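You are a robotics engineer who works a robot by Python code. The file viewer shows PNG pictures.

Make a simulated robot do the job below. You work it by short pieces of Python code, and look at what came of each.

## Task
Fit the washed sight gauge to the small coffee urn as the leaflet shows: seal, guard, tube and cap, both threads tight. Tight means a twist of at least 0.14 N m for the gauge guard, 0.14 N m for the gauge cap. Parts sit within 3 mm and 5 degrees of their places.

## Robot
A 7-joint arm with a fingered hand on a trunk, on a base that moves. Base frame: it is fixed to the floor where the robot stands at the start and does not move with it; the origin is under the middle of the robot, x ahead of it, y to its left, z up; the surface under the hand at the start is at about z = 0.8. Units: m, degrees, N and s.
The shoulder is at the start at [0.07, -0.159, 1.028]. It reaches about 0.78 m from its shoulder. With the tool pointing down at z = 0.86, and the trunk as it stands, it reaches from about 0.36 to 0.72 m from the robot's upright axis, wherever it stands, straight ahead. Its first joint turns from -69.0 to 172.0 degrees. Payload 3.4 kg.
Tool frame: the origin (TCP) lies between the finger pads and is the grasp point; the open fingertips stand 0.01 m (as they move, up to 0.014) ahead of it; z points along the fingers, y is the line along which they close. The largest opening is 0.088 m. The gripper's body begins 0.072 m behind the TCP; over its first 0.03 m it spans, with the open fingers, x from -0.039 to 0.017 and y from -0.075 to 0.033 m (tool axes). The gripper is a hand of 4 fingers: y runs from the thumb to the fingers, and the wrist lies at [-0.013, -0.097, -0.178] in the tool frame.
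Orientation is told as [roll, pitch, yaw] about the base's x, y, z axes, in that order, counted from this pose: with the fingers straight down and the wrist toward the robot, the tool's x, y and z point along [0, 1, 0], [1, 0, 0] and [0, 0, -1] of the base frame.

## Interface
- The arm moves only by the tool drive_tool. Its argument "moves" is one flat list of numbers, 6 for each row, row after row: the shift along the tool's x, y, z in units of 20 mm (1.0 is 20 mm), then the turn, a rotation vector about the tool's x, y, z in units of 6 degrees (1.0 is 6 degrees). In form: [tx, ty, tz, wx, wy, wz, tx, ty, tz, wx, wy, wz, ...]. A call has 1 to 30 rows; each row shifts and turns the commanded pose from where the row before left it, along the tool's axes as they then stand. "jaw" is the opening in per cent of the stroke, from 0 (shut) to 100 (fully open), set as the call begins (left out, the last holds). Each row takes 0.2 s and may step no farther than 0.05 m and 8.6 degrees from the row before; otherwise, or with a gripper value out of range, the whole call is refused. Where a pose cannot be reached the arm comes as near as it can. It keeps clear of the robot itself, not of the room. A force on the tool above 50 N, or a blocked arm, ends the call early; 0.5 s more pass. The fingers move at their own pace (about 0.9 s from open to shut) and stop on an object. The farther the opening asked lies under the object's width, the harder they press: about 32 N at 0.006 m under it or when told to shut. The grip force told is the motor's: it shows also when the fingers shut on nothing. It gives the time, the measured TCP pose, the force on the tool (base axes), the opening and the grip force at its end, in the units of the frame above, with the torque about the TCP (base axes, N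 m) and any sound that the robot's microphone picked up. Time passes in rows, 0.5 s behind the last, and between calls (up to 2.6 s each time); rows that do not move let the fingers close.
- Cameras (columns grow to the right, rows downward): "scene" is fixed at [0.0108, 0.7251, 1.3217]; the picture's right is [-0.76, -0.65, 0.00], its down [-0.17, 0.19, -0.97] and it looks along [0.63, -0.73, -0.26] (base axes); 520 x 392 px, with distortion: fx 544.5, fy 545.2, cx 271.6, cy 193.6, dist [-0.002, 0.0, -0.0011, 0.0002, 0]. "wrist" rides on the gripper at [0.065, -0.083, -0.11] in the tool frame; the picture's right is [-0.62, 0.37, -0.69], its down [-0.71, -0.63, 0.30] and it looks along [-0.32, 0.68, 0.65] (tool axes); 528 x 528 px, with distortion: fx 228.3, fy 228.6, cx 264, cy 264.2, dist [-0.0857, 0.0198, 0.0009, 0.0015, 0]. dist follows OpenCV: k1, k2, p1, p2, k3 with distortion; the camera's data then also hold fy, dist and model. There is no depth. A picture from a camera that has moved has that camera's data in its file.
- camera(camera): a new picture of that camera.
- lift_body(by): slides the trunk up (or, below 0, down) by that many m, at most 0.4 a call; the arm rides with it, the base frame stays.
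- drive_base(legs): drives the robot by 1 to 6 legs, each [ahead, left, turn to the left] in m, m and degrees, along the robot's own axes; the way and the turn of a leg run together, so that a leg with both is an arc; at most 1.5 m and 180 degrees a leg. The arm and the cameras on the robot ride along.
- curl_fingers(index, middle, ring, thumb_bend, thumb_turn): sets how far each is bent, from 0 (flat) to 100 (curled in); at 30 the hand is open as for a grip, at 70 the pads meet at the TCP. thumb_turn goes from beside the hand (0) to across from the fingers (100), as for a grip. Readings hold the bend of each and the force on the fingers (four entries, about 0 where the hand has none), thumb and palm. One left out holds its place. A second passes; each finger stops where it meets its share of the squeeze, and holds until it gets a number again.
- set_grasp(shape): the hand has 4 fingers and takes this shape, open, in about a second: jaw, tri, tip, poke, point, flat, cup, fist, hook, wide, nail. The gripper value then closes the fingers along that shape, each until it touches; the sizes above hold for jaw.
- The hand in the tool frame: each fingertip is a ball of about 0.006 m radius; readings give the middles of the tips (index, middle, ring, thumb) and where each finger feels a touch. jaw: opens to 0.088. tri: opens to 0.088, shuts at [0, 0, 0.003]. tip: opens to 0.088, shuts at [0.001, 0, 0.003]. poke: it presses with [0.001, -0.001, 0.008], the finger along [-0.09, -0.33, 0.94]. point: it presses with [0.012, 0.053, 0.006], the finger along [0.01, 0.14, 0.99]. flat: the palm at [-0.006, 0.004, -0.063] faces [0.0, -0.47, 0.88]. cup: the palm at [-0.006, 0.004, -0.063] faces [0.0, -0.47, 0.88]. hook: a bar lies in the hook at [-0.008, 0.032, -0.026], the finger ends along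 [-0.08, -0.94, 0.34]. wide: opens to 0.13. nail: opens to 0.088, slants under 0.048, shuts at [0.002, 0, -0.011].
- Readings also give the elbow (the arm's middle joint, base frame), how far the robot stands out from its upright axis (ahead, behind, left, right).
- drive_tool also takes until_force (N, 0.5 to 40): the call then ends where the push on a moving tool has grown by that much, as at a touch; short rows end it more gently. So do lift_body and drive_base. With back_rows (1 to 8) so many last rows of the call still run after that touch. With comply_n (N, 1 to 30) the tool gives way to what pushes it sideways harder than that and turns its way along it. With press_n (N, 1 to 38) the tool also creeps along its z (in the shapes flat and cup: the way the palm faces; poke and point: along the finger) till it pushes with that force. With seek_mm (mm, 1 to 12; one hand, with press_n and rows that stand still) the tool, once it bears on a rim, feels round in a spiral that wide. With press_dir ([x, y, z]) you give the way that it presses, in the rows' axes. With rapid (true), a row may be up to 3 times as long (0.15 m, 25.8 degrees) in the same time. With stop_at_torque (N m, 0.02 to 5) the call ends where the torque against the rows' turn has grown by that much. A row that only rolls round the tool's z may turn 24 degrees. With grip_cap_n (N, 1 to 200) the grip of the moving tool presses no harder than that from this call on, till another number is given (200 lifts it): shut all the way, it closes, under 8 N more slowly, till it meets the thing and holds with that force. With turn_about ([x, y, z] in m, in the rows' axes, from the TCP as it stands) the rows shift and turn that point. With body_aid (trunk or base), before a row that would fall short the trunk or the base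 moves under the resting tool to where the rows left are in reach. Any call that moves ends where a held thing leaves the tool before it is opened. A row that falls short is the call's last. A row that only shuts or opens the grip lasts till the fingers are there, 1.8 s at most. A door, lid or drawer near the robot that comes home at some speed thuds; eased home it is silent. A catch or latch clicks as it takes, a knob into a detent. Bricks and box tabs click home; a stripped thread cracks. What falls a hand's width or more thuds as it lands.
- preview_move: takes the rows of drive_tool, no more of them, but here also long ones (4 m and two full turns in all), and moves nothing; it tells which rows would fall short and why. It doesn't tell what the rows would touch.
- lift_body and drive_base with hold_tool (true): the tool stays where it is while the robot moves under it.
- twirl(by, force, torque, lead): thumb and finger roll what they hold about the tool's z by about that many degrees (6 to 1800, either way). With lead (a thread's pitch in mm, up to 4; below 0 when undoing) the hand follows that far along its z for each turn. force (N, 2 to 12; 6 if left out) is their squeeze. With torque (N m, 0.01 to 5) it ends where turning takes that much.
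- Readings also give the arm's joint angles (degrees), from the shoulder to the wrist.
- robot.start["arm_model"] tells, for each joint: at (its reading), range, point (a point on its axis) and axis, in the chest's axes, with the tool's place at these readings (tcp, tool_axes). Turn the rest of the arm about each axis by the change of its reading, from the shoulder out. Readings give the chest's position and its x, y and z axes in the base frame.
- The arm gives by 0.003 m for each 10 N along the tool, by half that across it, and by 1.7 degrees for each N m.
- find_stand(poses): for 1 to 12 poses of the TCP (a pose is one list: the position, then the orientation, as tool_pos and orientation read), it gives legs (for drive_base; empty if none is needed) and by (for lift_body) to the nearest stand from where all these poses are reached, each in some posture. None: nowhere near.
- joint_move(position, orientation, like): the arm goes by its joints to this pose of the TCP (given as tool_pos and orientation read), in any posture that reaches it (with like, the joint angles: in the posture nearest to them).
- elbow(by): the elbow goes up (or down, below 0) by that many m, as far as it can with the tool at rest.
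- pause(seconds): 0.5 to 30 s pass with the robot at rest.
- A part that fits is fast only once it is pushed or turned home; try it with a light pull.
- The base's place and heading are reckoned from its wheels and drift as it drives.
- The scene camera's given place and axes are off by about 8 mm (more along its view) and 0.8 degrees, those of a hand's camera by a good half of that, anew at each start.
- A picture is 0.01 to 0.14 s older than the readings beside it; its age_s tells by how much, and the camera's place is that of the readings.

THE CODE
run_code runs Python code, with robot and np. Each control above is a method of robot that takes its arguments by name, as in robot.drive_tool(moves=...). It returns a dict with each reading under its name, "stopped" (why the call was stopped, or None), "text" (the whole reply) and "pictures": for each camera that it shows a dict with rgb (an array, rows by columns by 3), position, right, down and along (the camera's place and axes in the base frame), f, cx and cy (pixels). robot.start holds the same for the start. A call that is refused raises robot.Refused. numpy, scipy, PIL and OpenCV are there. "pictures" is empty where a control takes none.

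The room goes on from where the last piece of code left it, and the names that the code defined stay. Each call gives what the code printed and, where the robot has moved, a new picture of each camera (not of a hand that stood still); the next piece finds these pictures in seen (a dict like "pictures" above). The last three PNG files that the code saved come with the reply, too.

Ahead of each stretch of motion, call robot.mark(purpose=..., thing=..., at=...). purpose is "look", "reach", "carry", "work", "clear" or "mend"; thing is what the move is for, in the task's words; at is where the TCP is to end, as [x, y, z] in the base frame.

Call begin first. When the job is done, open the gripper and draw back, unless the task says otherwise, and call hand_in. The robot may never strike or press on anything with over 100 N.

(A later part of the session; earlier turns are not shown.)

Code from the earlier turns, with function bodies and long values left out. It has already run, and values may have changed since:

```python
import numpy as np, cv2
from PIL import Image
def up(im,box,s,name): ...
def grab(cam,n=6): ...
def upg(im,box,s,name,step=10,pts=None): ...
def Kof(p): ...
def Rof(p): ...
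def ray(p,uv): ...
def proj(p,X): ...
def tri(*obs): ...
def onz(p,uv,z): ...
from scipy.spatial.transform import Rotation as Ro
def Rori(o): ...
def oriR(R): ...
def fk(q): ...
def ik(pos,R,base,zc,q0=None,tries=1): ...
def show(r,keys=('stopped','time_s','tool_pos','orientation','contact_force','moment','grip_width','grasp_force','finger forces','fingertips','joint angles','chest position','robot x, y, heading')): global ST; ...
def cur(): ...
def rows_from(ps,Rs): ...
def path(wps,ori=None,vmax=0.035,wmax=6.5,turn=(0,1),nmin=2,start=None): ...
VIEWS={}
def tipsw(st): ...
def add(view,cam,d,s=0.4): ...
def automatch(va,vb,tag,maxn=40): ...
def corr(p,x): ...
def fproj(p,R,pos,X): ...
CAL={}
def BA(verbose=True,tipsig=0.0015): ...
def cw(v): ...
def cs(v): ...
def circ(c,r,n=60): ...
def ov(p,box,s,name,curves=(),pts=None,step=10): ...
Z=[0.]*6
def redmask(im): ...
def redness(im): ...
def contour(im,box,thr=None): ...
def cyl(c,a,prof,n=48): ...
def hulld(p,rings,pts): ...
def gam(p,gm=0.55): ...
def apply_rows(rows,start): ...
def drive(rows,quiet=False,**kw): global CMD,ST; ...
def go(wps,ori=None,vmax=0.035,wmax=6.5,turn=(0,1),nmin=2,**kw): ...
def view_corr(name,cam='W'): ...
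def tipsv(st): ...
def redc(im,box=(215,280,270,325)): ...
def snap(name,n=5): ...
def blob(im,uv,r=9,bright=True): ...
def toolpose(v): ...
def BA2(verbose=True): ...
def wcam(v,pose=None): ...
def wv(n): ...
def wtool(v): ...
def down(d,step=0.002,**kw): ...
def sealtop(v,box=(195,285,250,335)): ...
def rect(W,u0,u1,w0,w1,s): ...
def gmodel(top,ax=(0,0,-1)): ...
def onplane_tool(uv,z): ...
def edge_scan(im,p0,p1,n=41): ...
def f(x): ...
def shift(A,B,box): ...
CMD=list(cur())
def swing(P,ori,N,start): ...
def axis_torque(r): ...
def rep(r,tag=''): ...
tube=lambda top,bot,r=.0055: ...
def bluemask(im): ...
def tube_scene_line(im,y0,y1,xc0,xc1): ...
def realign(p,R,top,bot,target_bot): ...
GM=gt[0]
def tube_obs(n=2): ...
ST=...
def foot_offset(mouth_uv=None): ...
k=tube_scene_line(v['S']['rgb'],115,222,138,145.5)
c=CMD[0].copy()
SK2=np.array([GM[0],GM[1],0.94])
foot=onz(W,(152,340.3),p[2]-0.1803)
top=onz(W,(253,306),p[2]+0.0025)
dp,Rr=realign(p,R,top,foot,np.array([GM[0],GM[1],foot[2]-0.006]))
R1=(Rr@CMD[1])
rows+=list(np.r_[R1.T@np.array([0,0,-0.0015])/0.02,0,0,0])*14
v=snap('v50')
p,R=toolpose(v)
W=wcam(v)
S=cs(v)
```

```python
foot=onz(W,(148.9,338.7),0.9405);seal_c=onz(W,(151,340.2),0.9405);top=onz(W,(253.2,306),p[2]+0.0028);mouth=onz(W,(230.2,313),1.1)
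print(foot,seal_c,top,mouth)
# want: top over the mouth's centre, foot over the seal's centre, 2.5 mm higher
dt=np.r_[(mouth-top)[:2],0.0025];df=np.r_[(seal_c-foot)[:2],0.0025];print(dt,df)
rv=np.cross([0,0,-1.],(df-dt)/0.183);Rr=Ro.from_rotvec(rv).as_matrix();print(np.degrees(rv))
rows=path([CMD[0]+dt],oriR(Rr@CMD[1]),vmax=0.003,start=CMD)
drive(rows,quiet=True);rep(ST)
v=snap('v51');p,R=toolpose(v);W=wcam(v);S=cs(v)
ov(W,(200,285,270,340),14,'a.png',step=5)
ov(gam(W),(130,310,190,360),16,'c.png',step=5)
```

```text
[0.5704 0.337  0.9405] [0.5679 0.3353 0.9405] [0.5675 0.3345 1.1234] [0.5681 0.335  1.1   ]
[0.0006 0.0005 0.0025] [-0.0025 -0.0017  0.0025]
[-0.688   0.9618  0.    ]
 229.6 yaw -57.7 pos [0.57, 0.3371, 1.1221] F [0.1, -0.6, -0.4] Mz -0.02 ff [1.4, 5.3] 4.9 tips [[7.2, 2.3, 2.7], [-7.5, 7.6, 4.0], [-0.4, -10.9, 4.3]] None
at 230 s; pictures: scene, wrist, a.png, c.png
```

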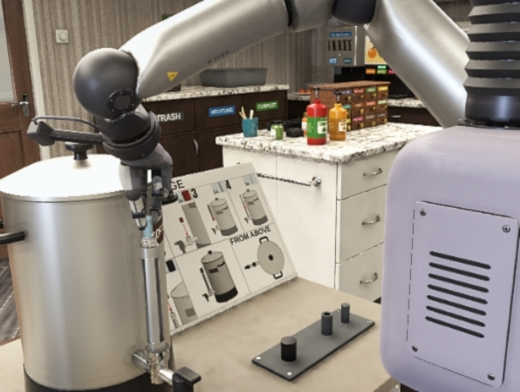

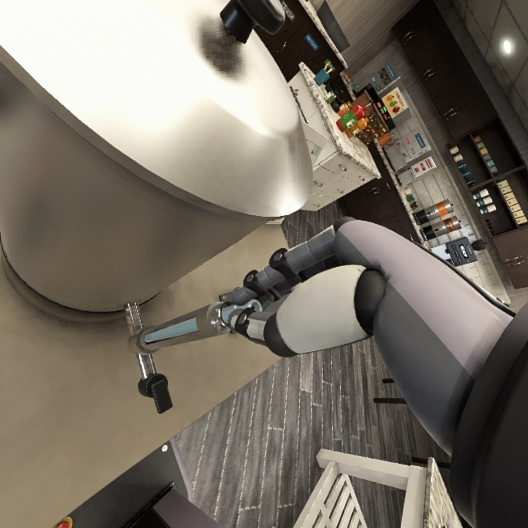

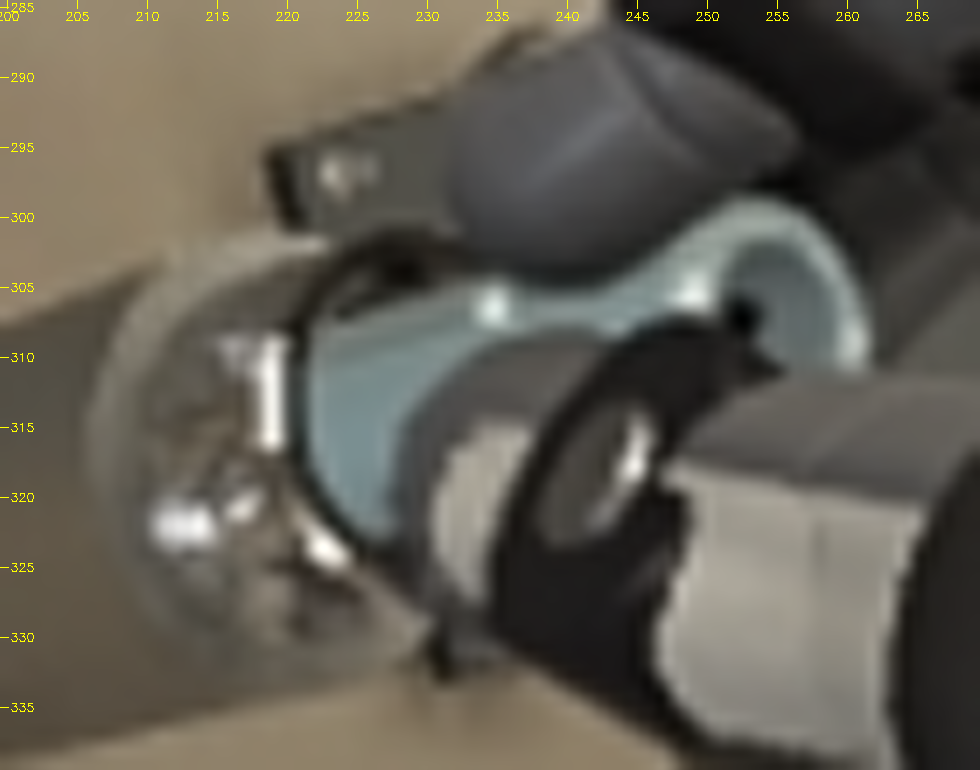

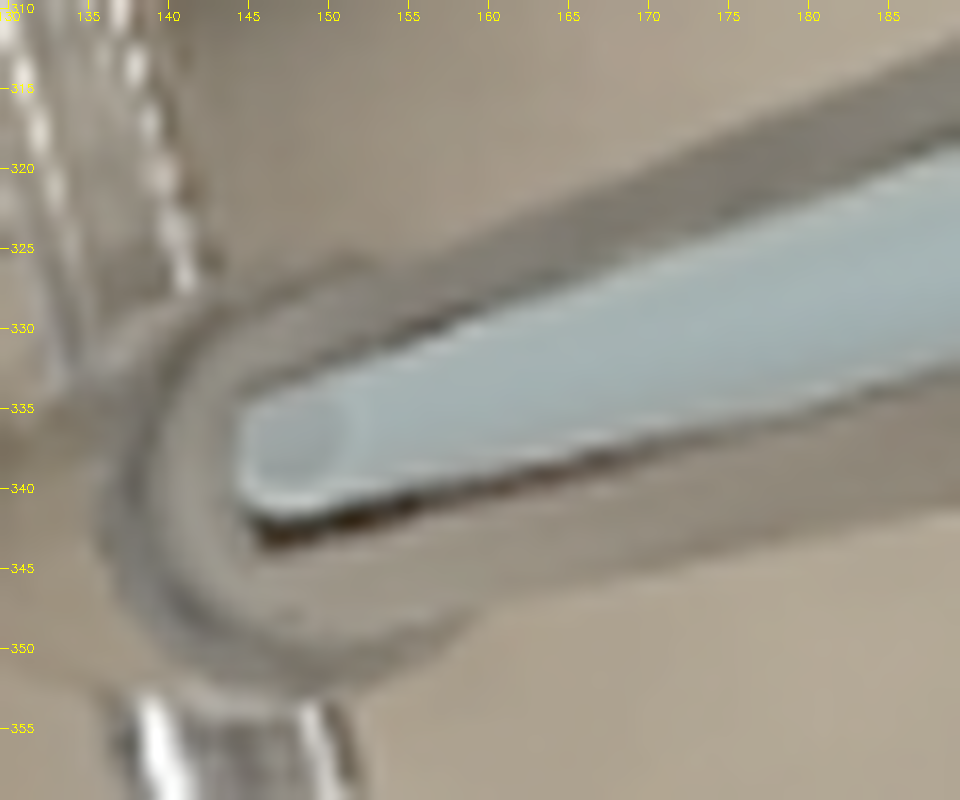

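```python
print(ST['orientation'],oriR(CMD[1]))
df=np.array([-0.0027,-0.0022,0]);rv=np.cross([0,0,-1.],df/0.183);Rr=Ro.from_rotvec(rv).as_matrix()
rows=path([CMD[0]],oriR(Rr@CMD[1]),start=CMD)
drive(rows,quiet=True);rep(ST);print(ST['orientation'])
v=snap('v52');p,R=toolpose(v);W=wcam(v);S=cs(v)
ov(W,(200,285,270,340),14,'a.png',step=5)
ov(gam(W),(130,310,190,360),16,'c.png',step=5)
```

```text
[1.1, -1.8, -57.7] [  1.0189  -1.8693 -57.7622]
 230.3 yaw -57.8 pos [0.57, 0.3372, 1.1221] F [0.6, -0.6, -0.4] Mz 0.01 ff [1.4, 5.3] 4.8 tips [[7.2, 2.3, 2.7], [-7.5, 7.6, 4.0], [-0.4, -10.9, 4.3]] None
[0.0, -2.0, -57.8]
at 230 s; pictures: scene, wrist, a.png, c.png
```

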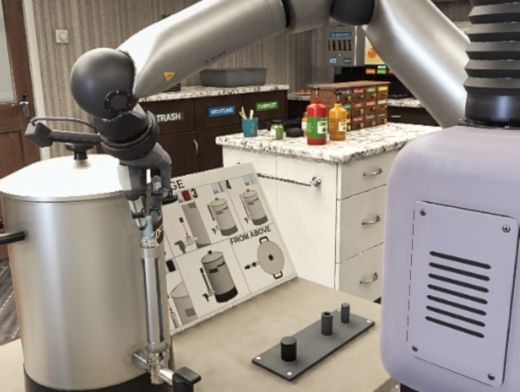

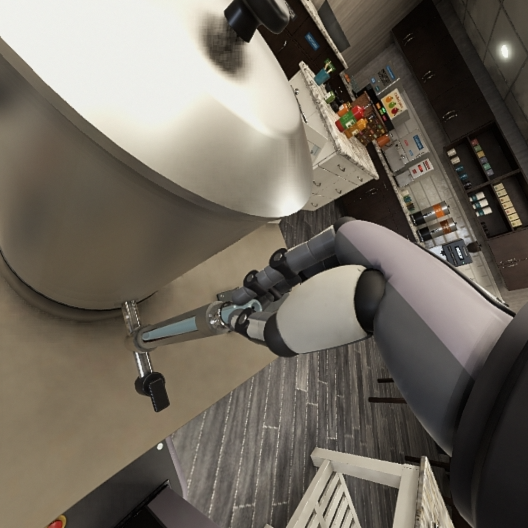

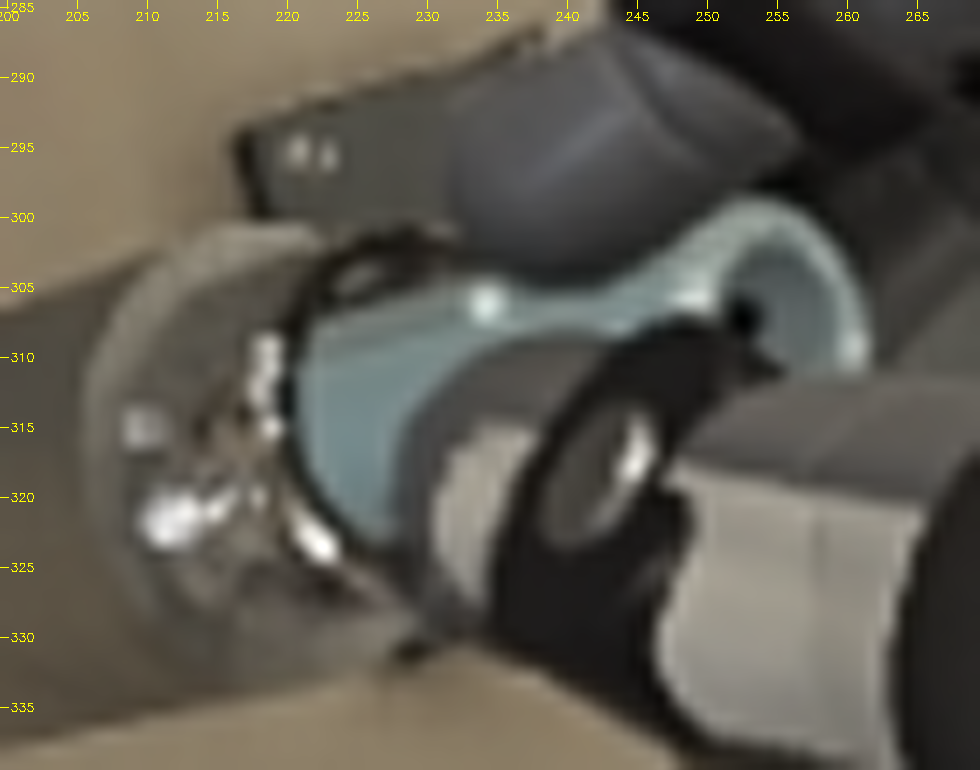

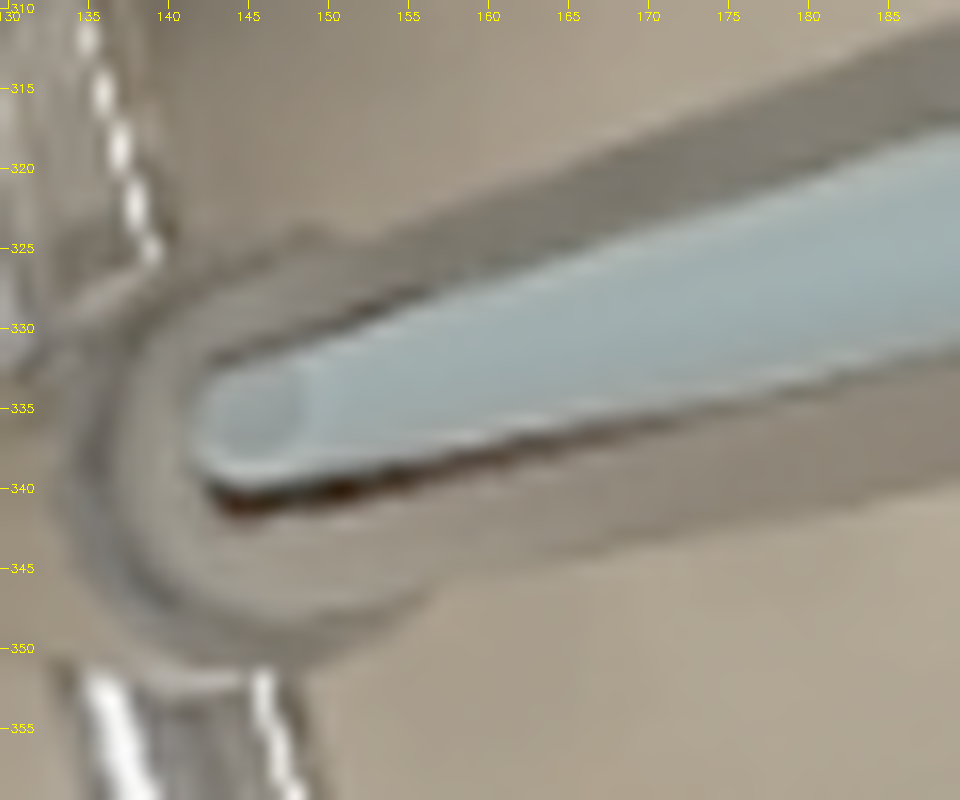

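```python
for n in ('v49','v50','v51','v52'):
    im=VIEWS[n]['S']['rgb'];b=bluemask(im)[195:235,146:150].mean(1);y=np.arange(195,235)
    t=(b.max()+np.median(b[:6]))/2 if n!='v49' else (b.max()+b[3:7].mean())/2
    i=np.argmax((b>t)&(y>200));yt=y[i-1]+(t-b[i-1])/(b[i]-b[i-1])
    p_,R_=toolpose(VIEWS[n]);o,d=ray(S,(147.5,yt));tt_=((GM-o)[:2]@d[:2])/(d[:2]@d[:2])
    print(n,round(yt,2),'top z',round((o+tt_*d)[2],4),'tcp',p_,VIEWS[n]['cmd'][0])
a_=[cv2.resize(gam(VIEWS[n]['S'])['rgb'][195:365,132:172],None,fx=6,fy=6,interpolation=cv2.INTER_CUBIC) for n in ('v49','v50','v51','v52')];Image.fromarray(np.hstack(a_)).save('b.png')
a_=[cv2.resize(gam(VIEWS[n]['W'])['rgb'][292:355,130:270],None,fx=5,fy=5,interpolation=cv2.INTER_CUBIC) for n in ('v49','v50','v51','v52')];Image.fromarray(np.vstack(a_)).save('a.png')
```

```text
v49 206.97 top z 1.1373 tcp [0.5705 0.3367 1.1345] [0.5697 0.3379 1.1355]
v50 216.92 top z 1.1242 tcp [0.5691 0.3353 1.1206] [0.5684 0.3356 1.1201]
v51 216.31 top z 1.125 tcp [0.5698 0.3362 1.1219] [0.569  0.3361 1.1226]
v52 216.03 top z 1.1254 tcp [0.5698 0.3363 1.1219] [0.569  0.3361 1.1226]
at 230 s; pictures: b.png, a.png
```

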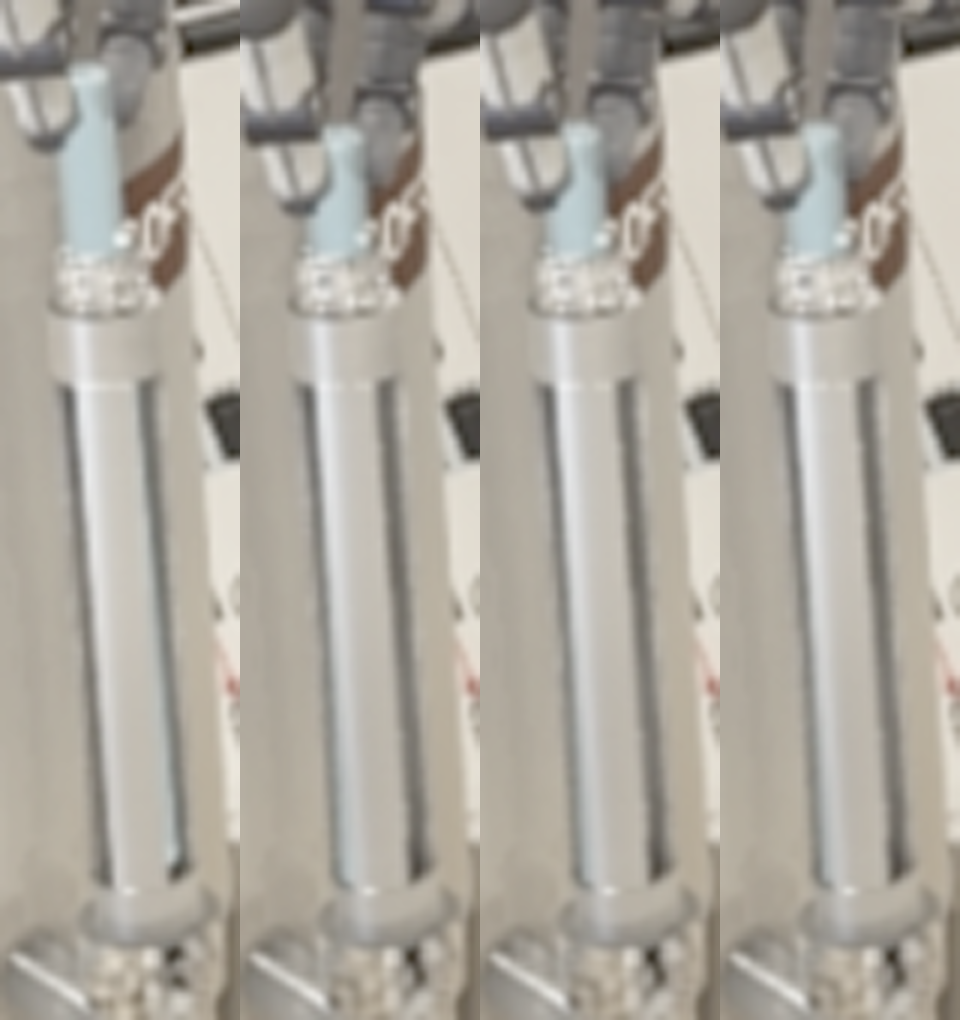

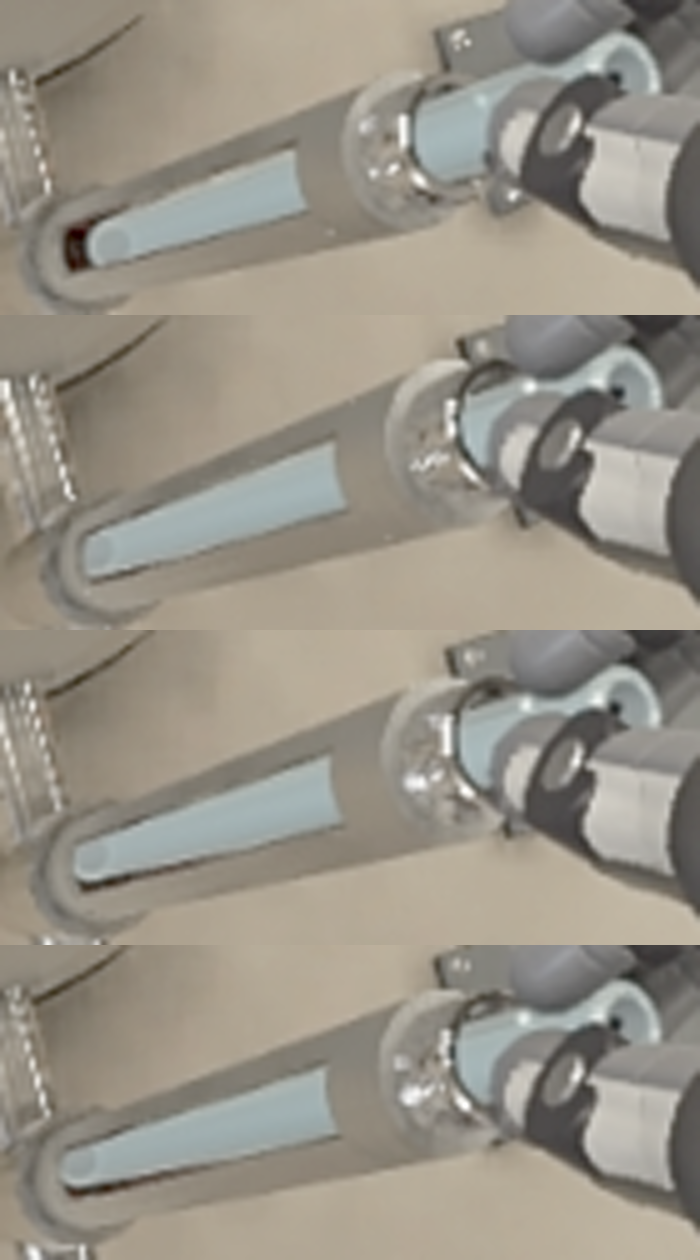

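```python
go([CMD[0]+[0,0,0.003]],None,quiet=True);rep(ST)
v=snap('v53');p,R=toolpose(v);W=wcam(v);S=cs(v);print(p)
ov(gam(W),(128,310,188,360),16,'c.png',step=5)
ov(gam(S),(135,300,175,365),12,'b.png',step=5)
```

```text
230.9 yaw -57.8 pos [0.5689, 0.3366, 1.1254] F [-0.3, -0.9, -0.3] Mz -0.02 ff [1.0, 5.4] 5.0 tips [[7.2, 2.3, 2.7], [-7.5, 7.6, 4.0], [-0.6, -9.6, 3.9]] None
[0.5692 0.336  1.1254]
at 231 s; pictures: scene, wrist, c.png, b.png
```

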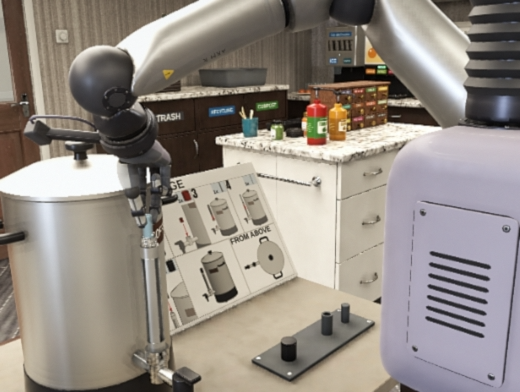

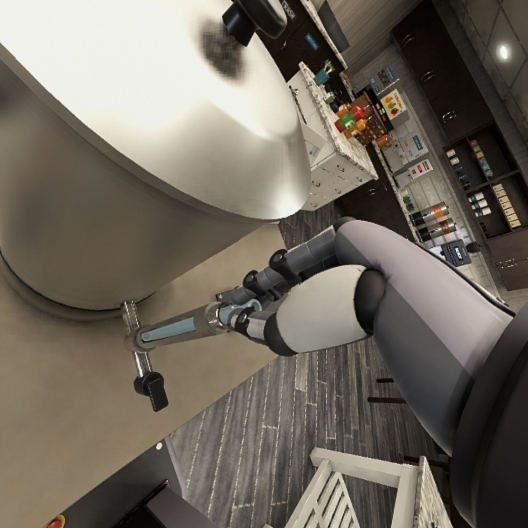

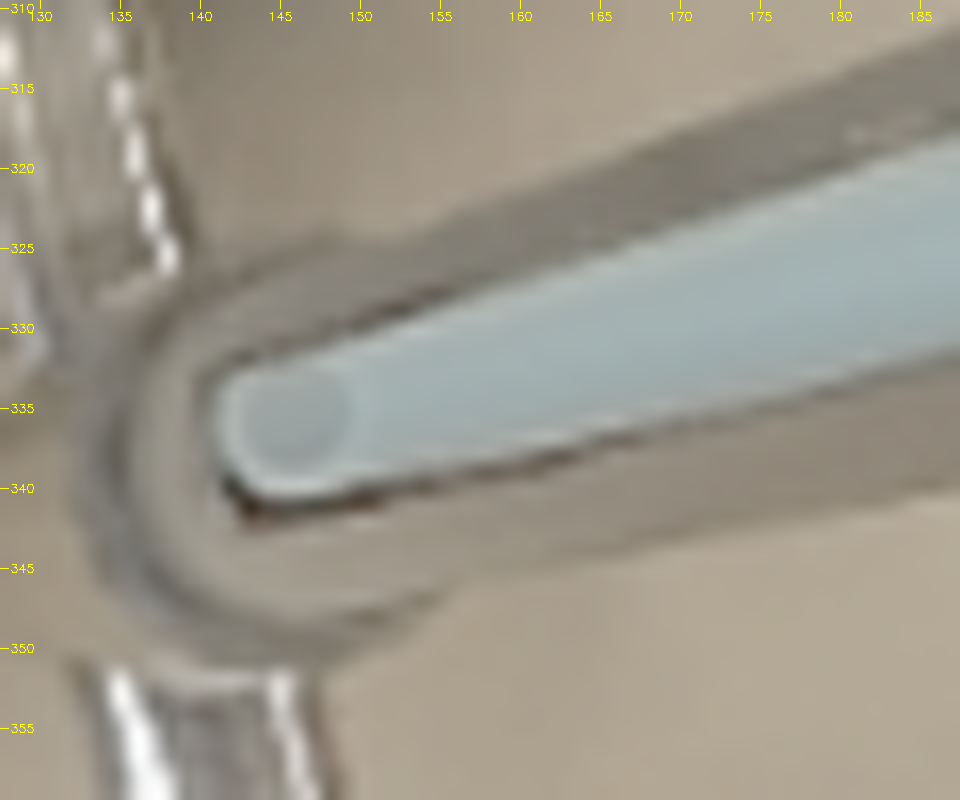

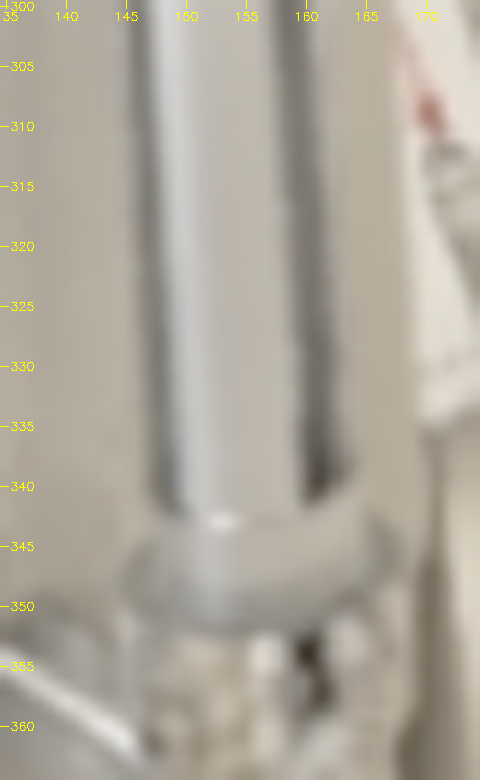

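```python
zf=p[2]-0.1803
foot=onz(W,(146.0,335.6),zf);seal_c=onz(W,(145.4,338.0),0.941);df=np.r_[(seal_c-foot)[:2],0];print(df)
Rr=Ro.from_rotvec(np.cross([0,0,-1.],df/0.18)).as_matrix()
drive(path([CMD[0]+[0,0,-0.001]],oriR(Rr@CMD[1]),start=CMD),quiet=True);rep(ST)
v=snap('v54');p,R=toolpose(v);W=wcam(v);S=cs(v);print(p)
ov(gam(W),(128,310,188,360),16,'c.png',step=5)
```

```text
[-0.0025  0.      0.    ]
 231.7 yaw -57.8 pos [0.5698, 0.3357, 1.1258] F [0.1, -1.3, -0.7] Mz 0.01 ff [1.1, 5.4] 5.2 tips [[7.2, 2.3, 2.7], [-7.5, 7.6, 4.0], [-0.6, -9.6, 3.9]] None
[0.5694 0.3355 1.1249]
at 232 s; pictures: scene, wrist, c.png
```

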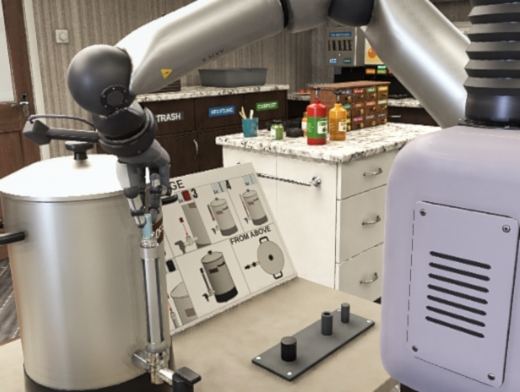

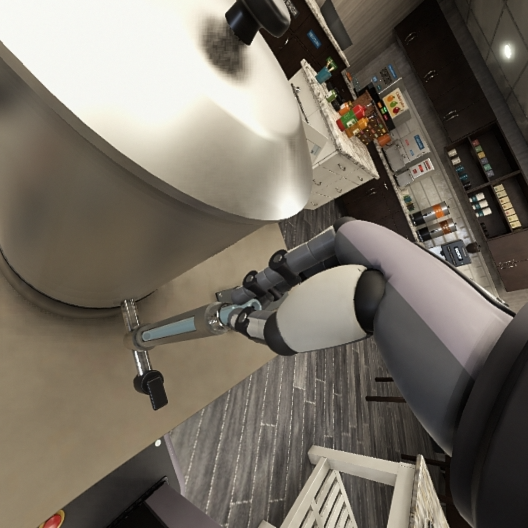

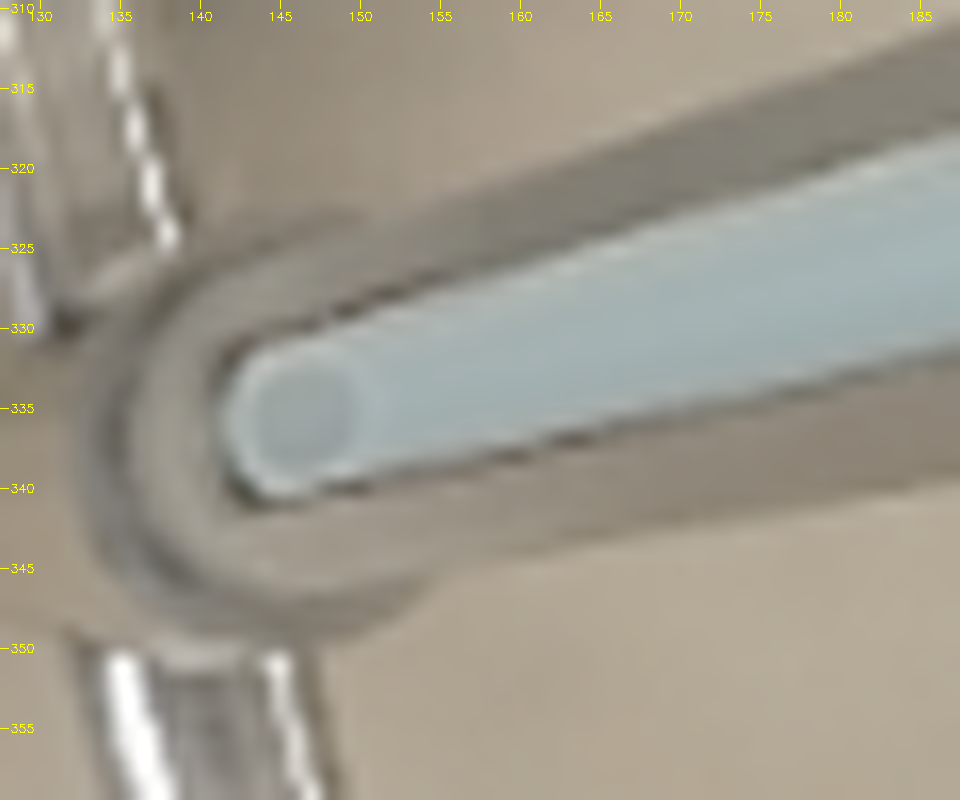

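```python
Rr=Ro.from_rotvec(np.cross([0,0,-1.],np.array([-0.0007,0,0])/0.18)).as_matrix();R1=Rr@CMD[1]
rows=rows_from([CMD[0],CMD[0]+[0,0,-0.0015]],[CMD[1],R1])+list(np.r_[R1.T@np.array([0,0,-0.0015])/0.02,0,0,0])*10
drive(rows,until_force=4)
v=snap('v55');p,R=toolpose(v);W=wcam(v);S=cs(v);print(p)
ov(gam(W),(128,310,188,360),16,'c.png',step=5)
ov(S,(125,195,175,265),12,'b.png')
ov(W,(200,285,270,340),14,'a.png',step=5)
```

```text
stopped stopped in row 11: the force on the tool changed by as much as was asked; the commanded pose now lies on the row's line, as far along as the tool got
time_s 234.7
tool_pos [0.5705, 0.3348, 1.1118]
orientation [-0.6, -1.5, -57.8]
contact_force [-1.1, 0.5, 2.0]
moment [0.03, 0.01, 0.01]
grip_width 0.0007
grasp_force 4.7
finger forces [2.2, 6.0, 0.0, 0.0, 5.7, 0.0]
fingertips [[0.0072, 0.0023, 0.0027], [-0.0057, 0.0076, 0.0027], [-0.0219, -0.0047, -0.0529], [0.0001, -0.0103, 0.0031]]
joint angles [136.7, -0.7, 53.3, 91.4, 110.5, 87.2, -51.5]
chest position [0.0928, 0.3154, 1.2023]
robot x, y, heading [0.0938, 0.3157, -0.2]
cmd [0.5705 0.3348 1.1118] [ -0.6  -1.5 -57.8] err mm [0. 0. 0.]
[0.5703 0.3341 1.1113]
at 235 s; pictures: scene, wrist, c.png, b.png, a.png
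```

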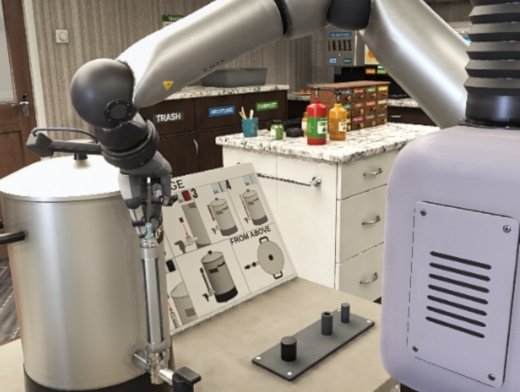

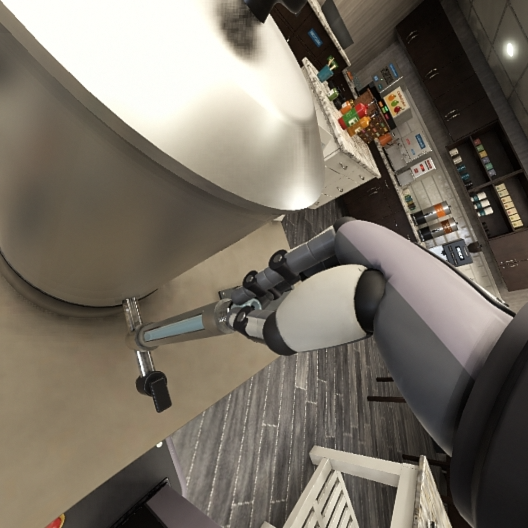

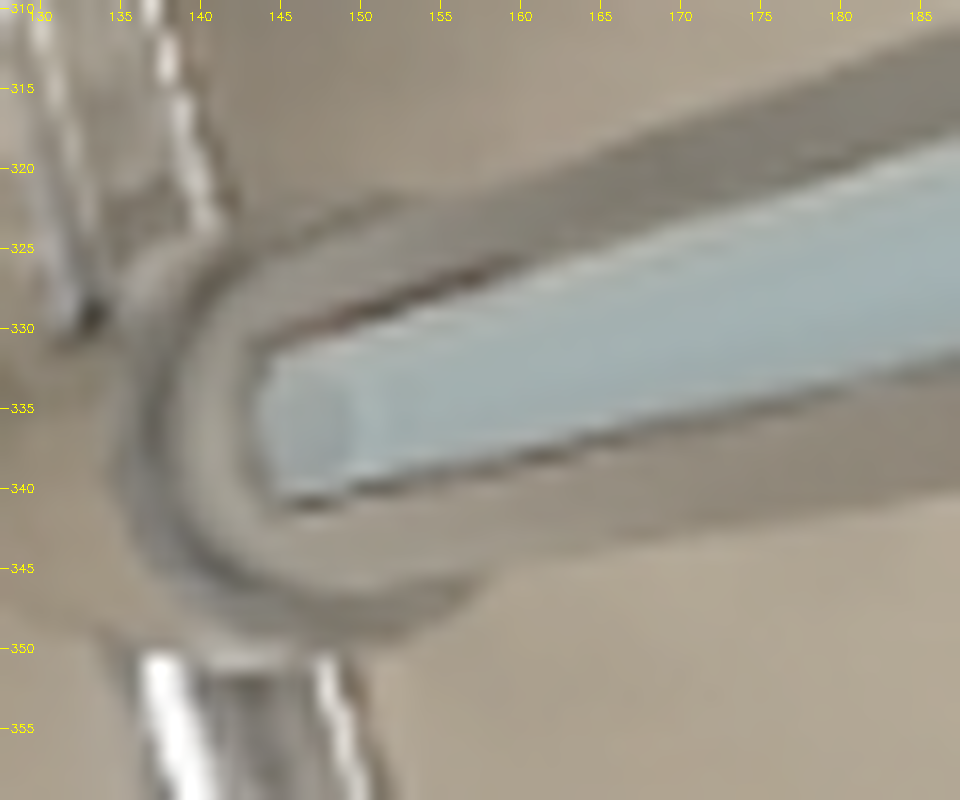

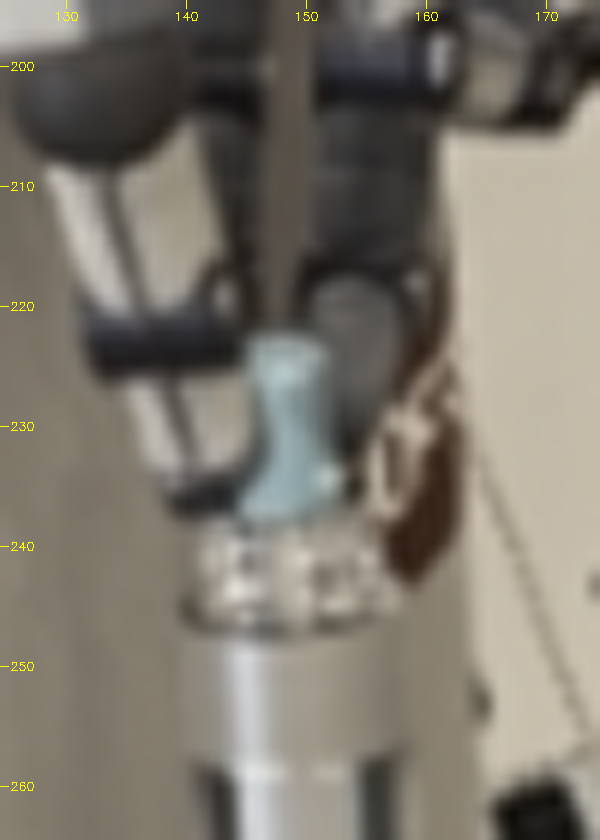

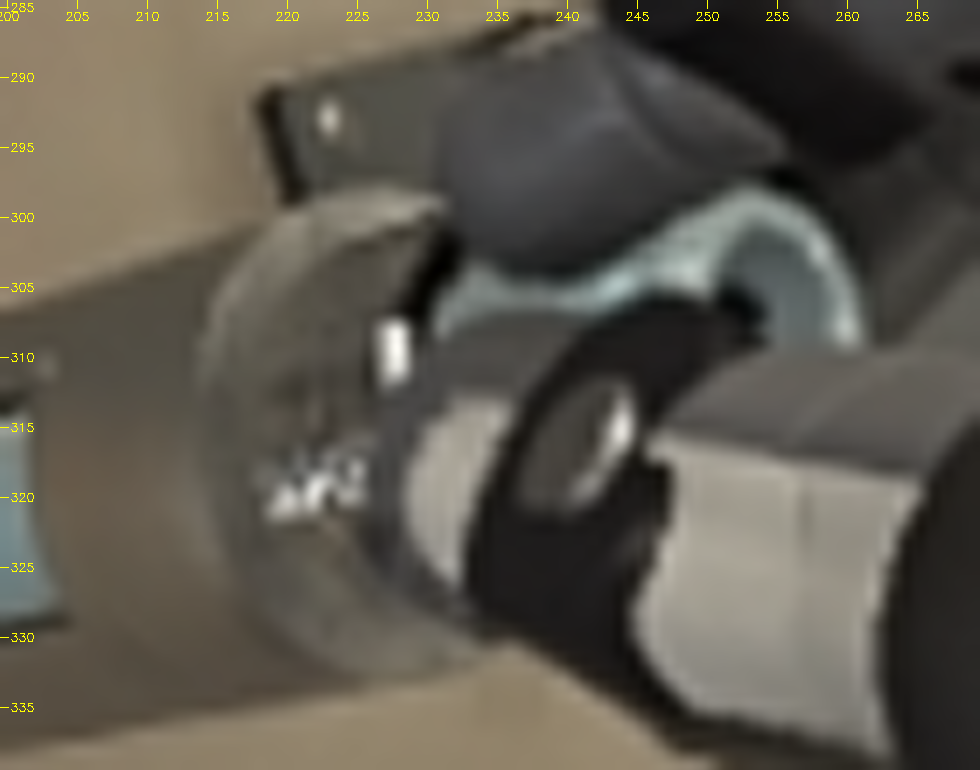

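```python
robot.mark(purpose='clear',thing='gauge tube',at=[0.569,0.335,1.14])
drive(Z,jaw=44,quiet=True);rep(ST,'open')
CP=CAL['X']['captop'];c=CMD[0].copy()
rows=path([c+[-0.002,0,0.075],[0.55,0.30,1.17],[0.53,0.12,1.10],[CP[0],CP[1],0.98],[CP[0],CP[1],0.868]],[0,0,-30],vmax=0.04,start=CMD,turn=(0.15,0.9))
pv=robot.preview_move(moves=rows)['text'];print(len(rows)//6,pv)
print(np.array([apply_rows(rows[:6*i],CMD)[0] for i in range(1,7)]))
if pv.startswith('every row') and max(ST['finger forces'])<1:
    robot.mark(purpose='reach',thing='gauge cap',at=[float(CP[0]),float(CP[1]),0.834])
    drive(rows)
v=snap('v56');p,R=toolpose(v);W=wcam(v);S=cs(v);print(p)
ov(W,(160,260,290,365),8,'a.png',[circ(CP,.0135),circ(CP-[0,0,.035],.0137)])
ov(S,(120,205,200,392),6,'b.png',[circ([GM[0],GM[1],1.1145],.0055)])
```

```text
open 236.3 yaw -57.8 pos [0.5697, 0.3352, 1.1119] F [0.2, -0.1, 0.3] Mz 0.01 ff [0.0, 0.0] 0.1 tips [[6.8, 24.9, 2.8], [-6.9, 25.3, 3.2], [-0.1, -25.6, 1.3]] None
15 every row is in reach
fingertips at the last pose, as now bent (base frame): [[0.575, 0.065, 0.865], [0.568, 0.053, 0.865], [0.534, 0.056, 0.915], [0.527, 0.084, 0.866]]
[[0.5702 0.3346 1.1204]
 [0.568  0.3303 1.1407]
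 [0.5605 0.3029 1.1536]
 [0.5543 0.2678 1.1441]
 [0.5502 0.2349 1.1276]
 [0.5474 0.204  1.1074]]
stopped None
time_s 239.8
tool_pos [0.5489, 0.0714, 0.8668]
orientation [0.0, 0.0, -30.0]
contact_force [-0.4, -0.4, -0.1]
moment [0.02, -0.02, -0.01]
grip_width 0.0384
grasp_force 0.0
finger forces [0.1, 0.1, 0.0, 0.0, 0.0, 0.0]
fingertips [[0.0068, 0.0249, 0.0028], [-0.0069, 0.0253, 0.0032], [-0.0216, -0.0047, -0.0475], [0.0004, -0.0256, 0.0031]]
joint angles [118.7, 45.2, 19.8, 119.2, 36.3, 52.9, -51.1]
chest position [0.0916, 0.3128, 1.2006]
robot x, y, heading [0.0938, 0.3157, -0.2]
cmd [0.5518 0.0708 0.868 ] [  0.   0. -30.] err mm [-2.9337  0.5693 -1.2   ]
[0.5492 0.071  0.8667]
at 240 s; pictures: scene, wrist, a.png, b.png
```

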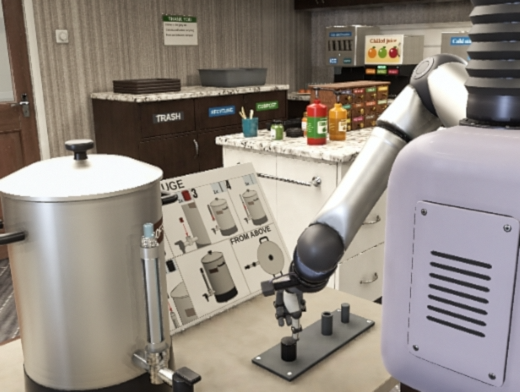

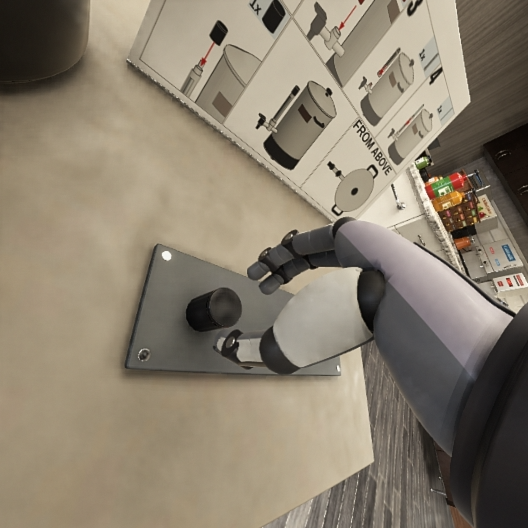

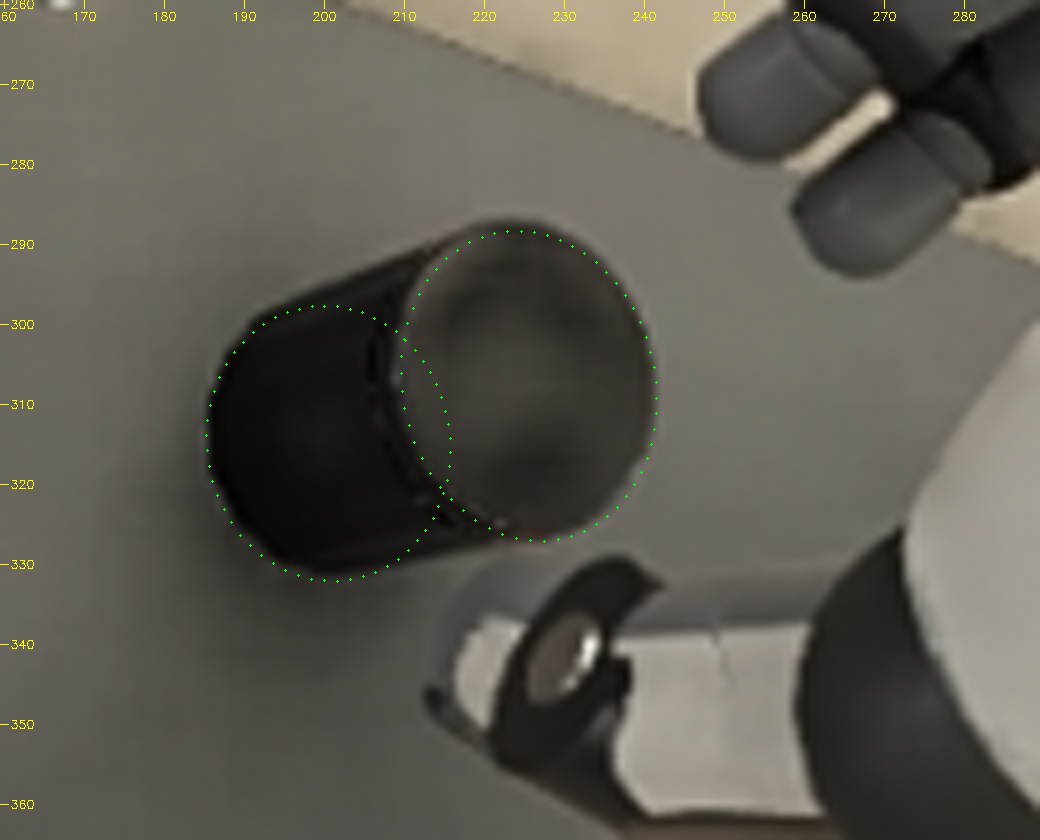

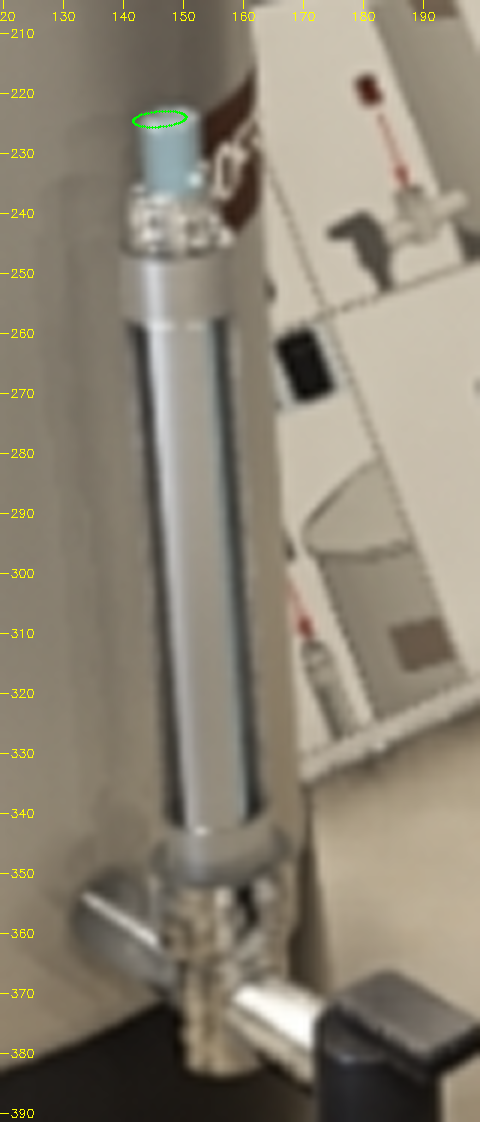

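```python
ims=[rect(wv('v9'),0.025,0.095,0.01,0.10,6000),rect(W,0.025,0.095,0.01,0.10,6000),rect(wcam(VIEWS['v44']),0.025,0.095,0.01,0.10,6000),rect(wv('v3'),0.025,0.095,0.01,0.10,6000)]
ims=[np.clip((i.astype(float)-np.percentile(i,3))*255/(np.percentile(i,97)+10-np.percentile(i,3)),0,255).astype(np.uint8) for i in ims]
Image.fromarray(np.hstack(ims)).save('a.png')
```

```text
at 240 s; pictures: a.png
```

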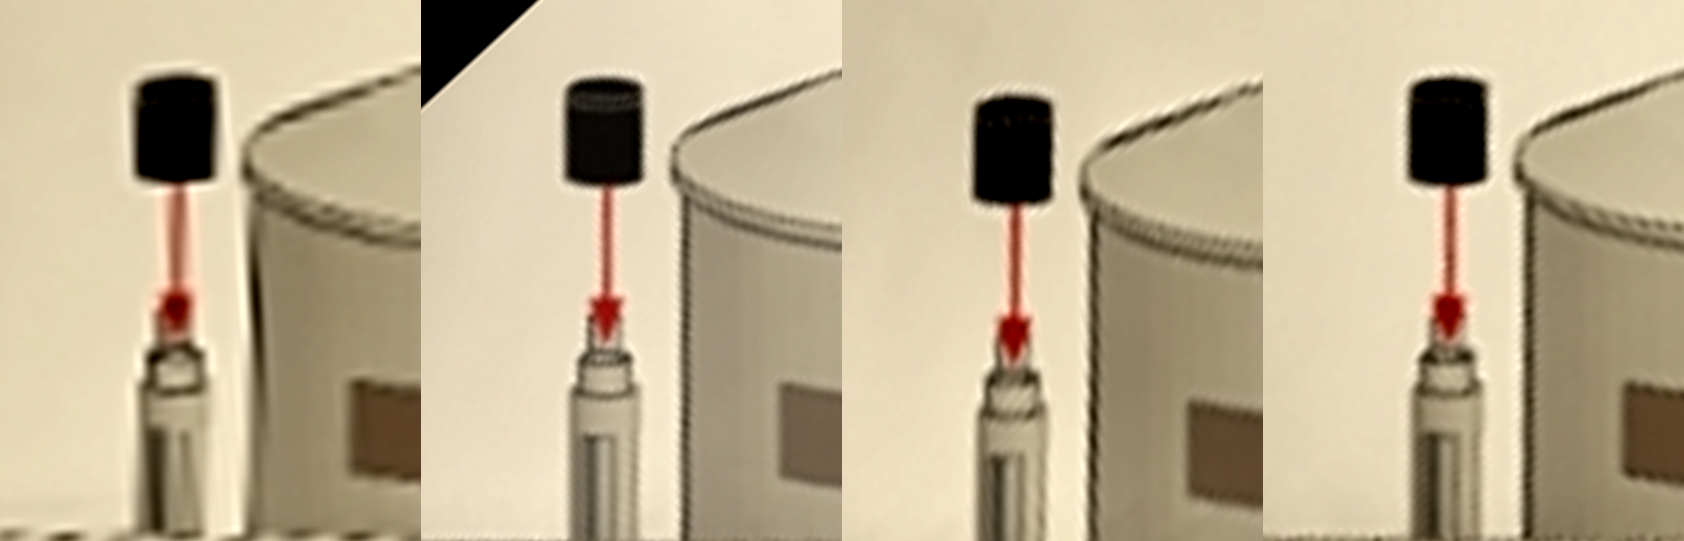

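```python
c=CMD[0].copy();d=CP+[0.0003,0,-0.012]-R@np.array([0,0,0.003])-p
go([c+d*[1,1,0.3],c+d],None,vmax=0.008,quiet=True);rep(ST,'at')
v=snap('v57')
drive(Z*2,jaw=0,grip_cap_n=4.5,quiet=True);rep(ST,'grip')
v1_=snap('v58');ff=ST['finger forces']
if ff[4]>2 and ff[0]>0.5 and ff[1]>0.5:
    robot.mark(purpose='carry',thing='gauge cap',at=[0.568,0.335,1.118])
    go([CMD[0]+[0,0,0.035]],None,vmax=0.008,quiet=True);rep(ST,'up')
v2_=snap('v59')
a_=[cv2.resize(x['W']['rgb'][260:350,195:290],None,fx=5,fy=5,interpolation=cv2.INTER_CUBIC) for x in (v,v1_,v2_)];Image.fromarray(np.hstack(a_)).save('a.png')
ov(cs(v2_),(260,290,330,375),10,'b.png')
```

```text
at 241.7 yaw -30.0 pos [0.5517, 0.0701, 0.8338] F [-0.4, 0.4, -0.5] Mz 0.05 ff [0.1, 0.0] 0.0 tips [[6.8, 24.9, 2.8], [-6.9, 25.3, 3.2], [0.4, -25.6, 3.1]] None
grip 243.2 yaw -30.1 pos [0.5516, 0.0701, 0.8337] F [-0.4, -0.6, -0.2] Mz -0.02 ff [2.4, 1.4] 3.8 tips [[7.0, 15.8, 4.4], [-7.3, 17.5, 2.9], [0.1, -18.4, 3.5]] None
up 245.1 yaw -30.1 pos [0.5528, 0.0704, 0.8702] F [-0.4, -0.1, -0.1] Mz 0.02 ff [3.2, 2.1] 5.1 tips [[7.0, 15.8, 4.4], [-7.3, 15.8, 3.1], [0.1, -18.4, 3.5]] None
at 245 s; pictures: scene, wrist, a.png, b.png
```

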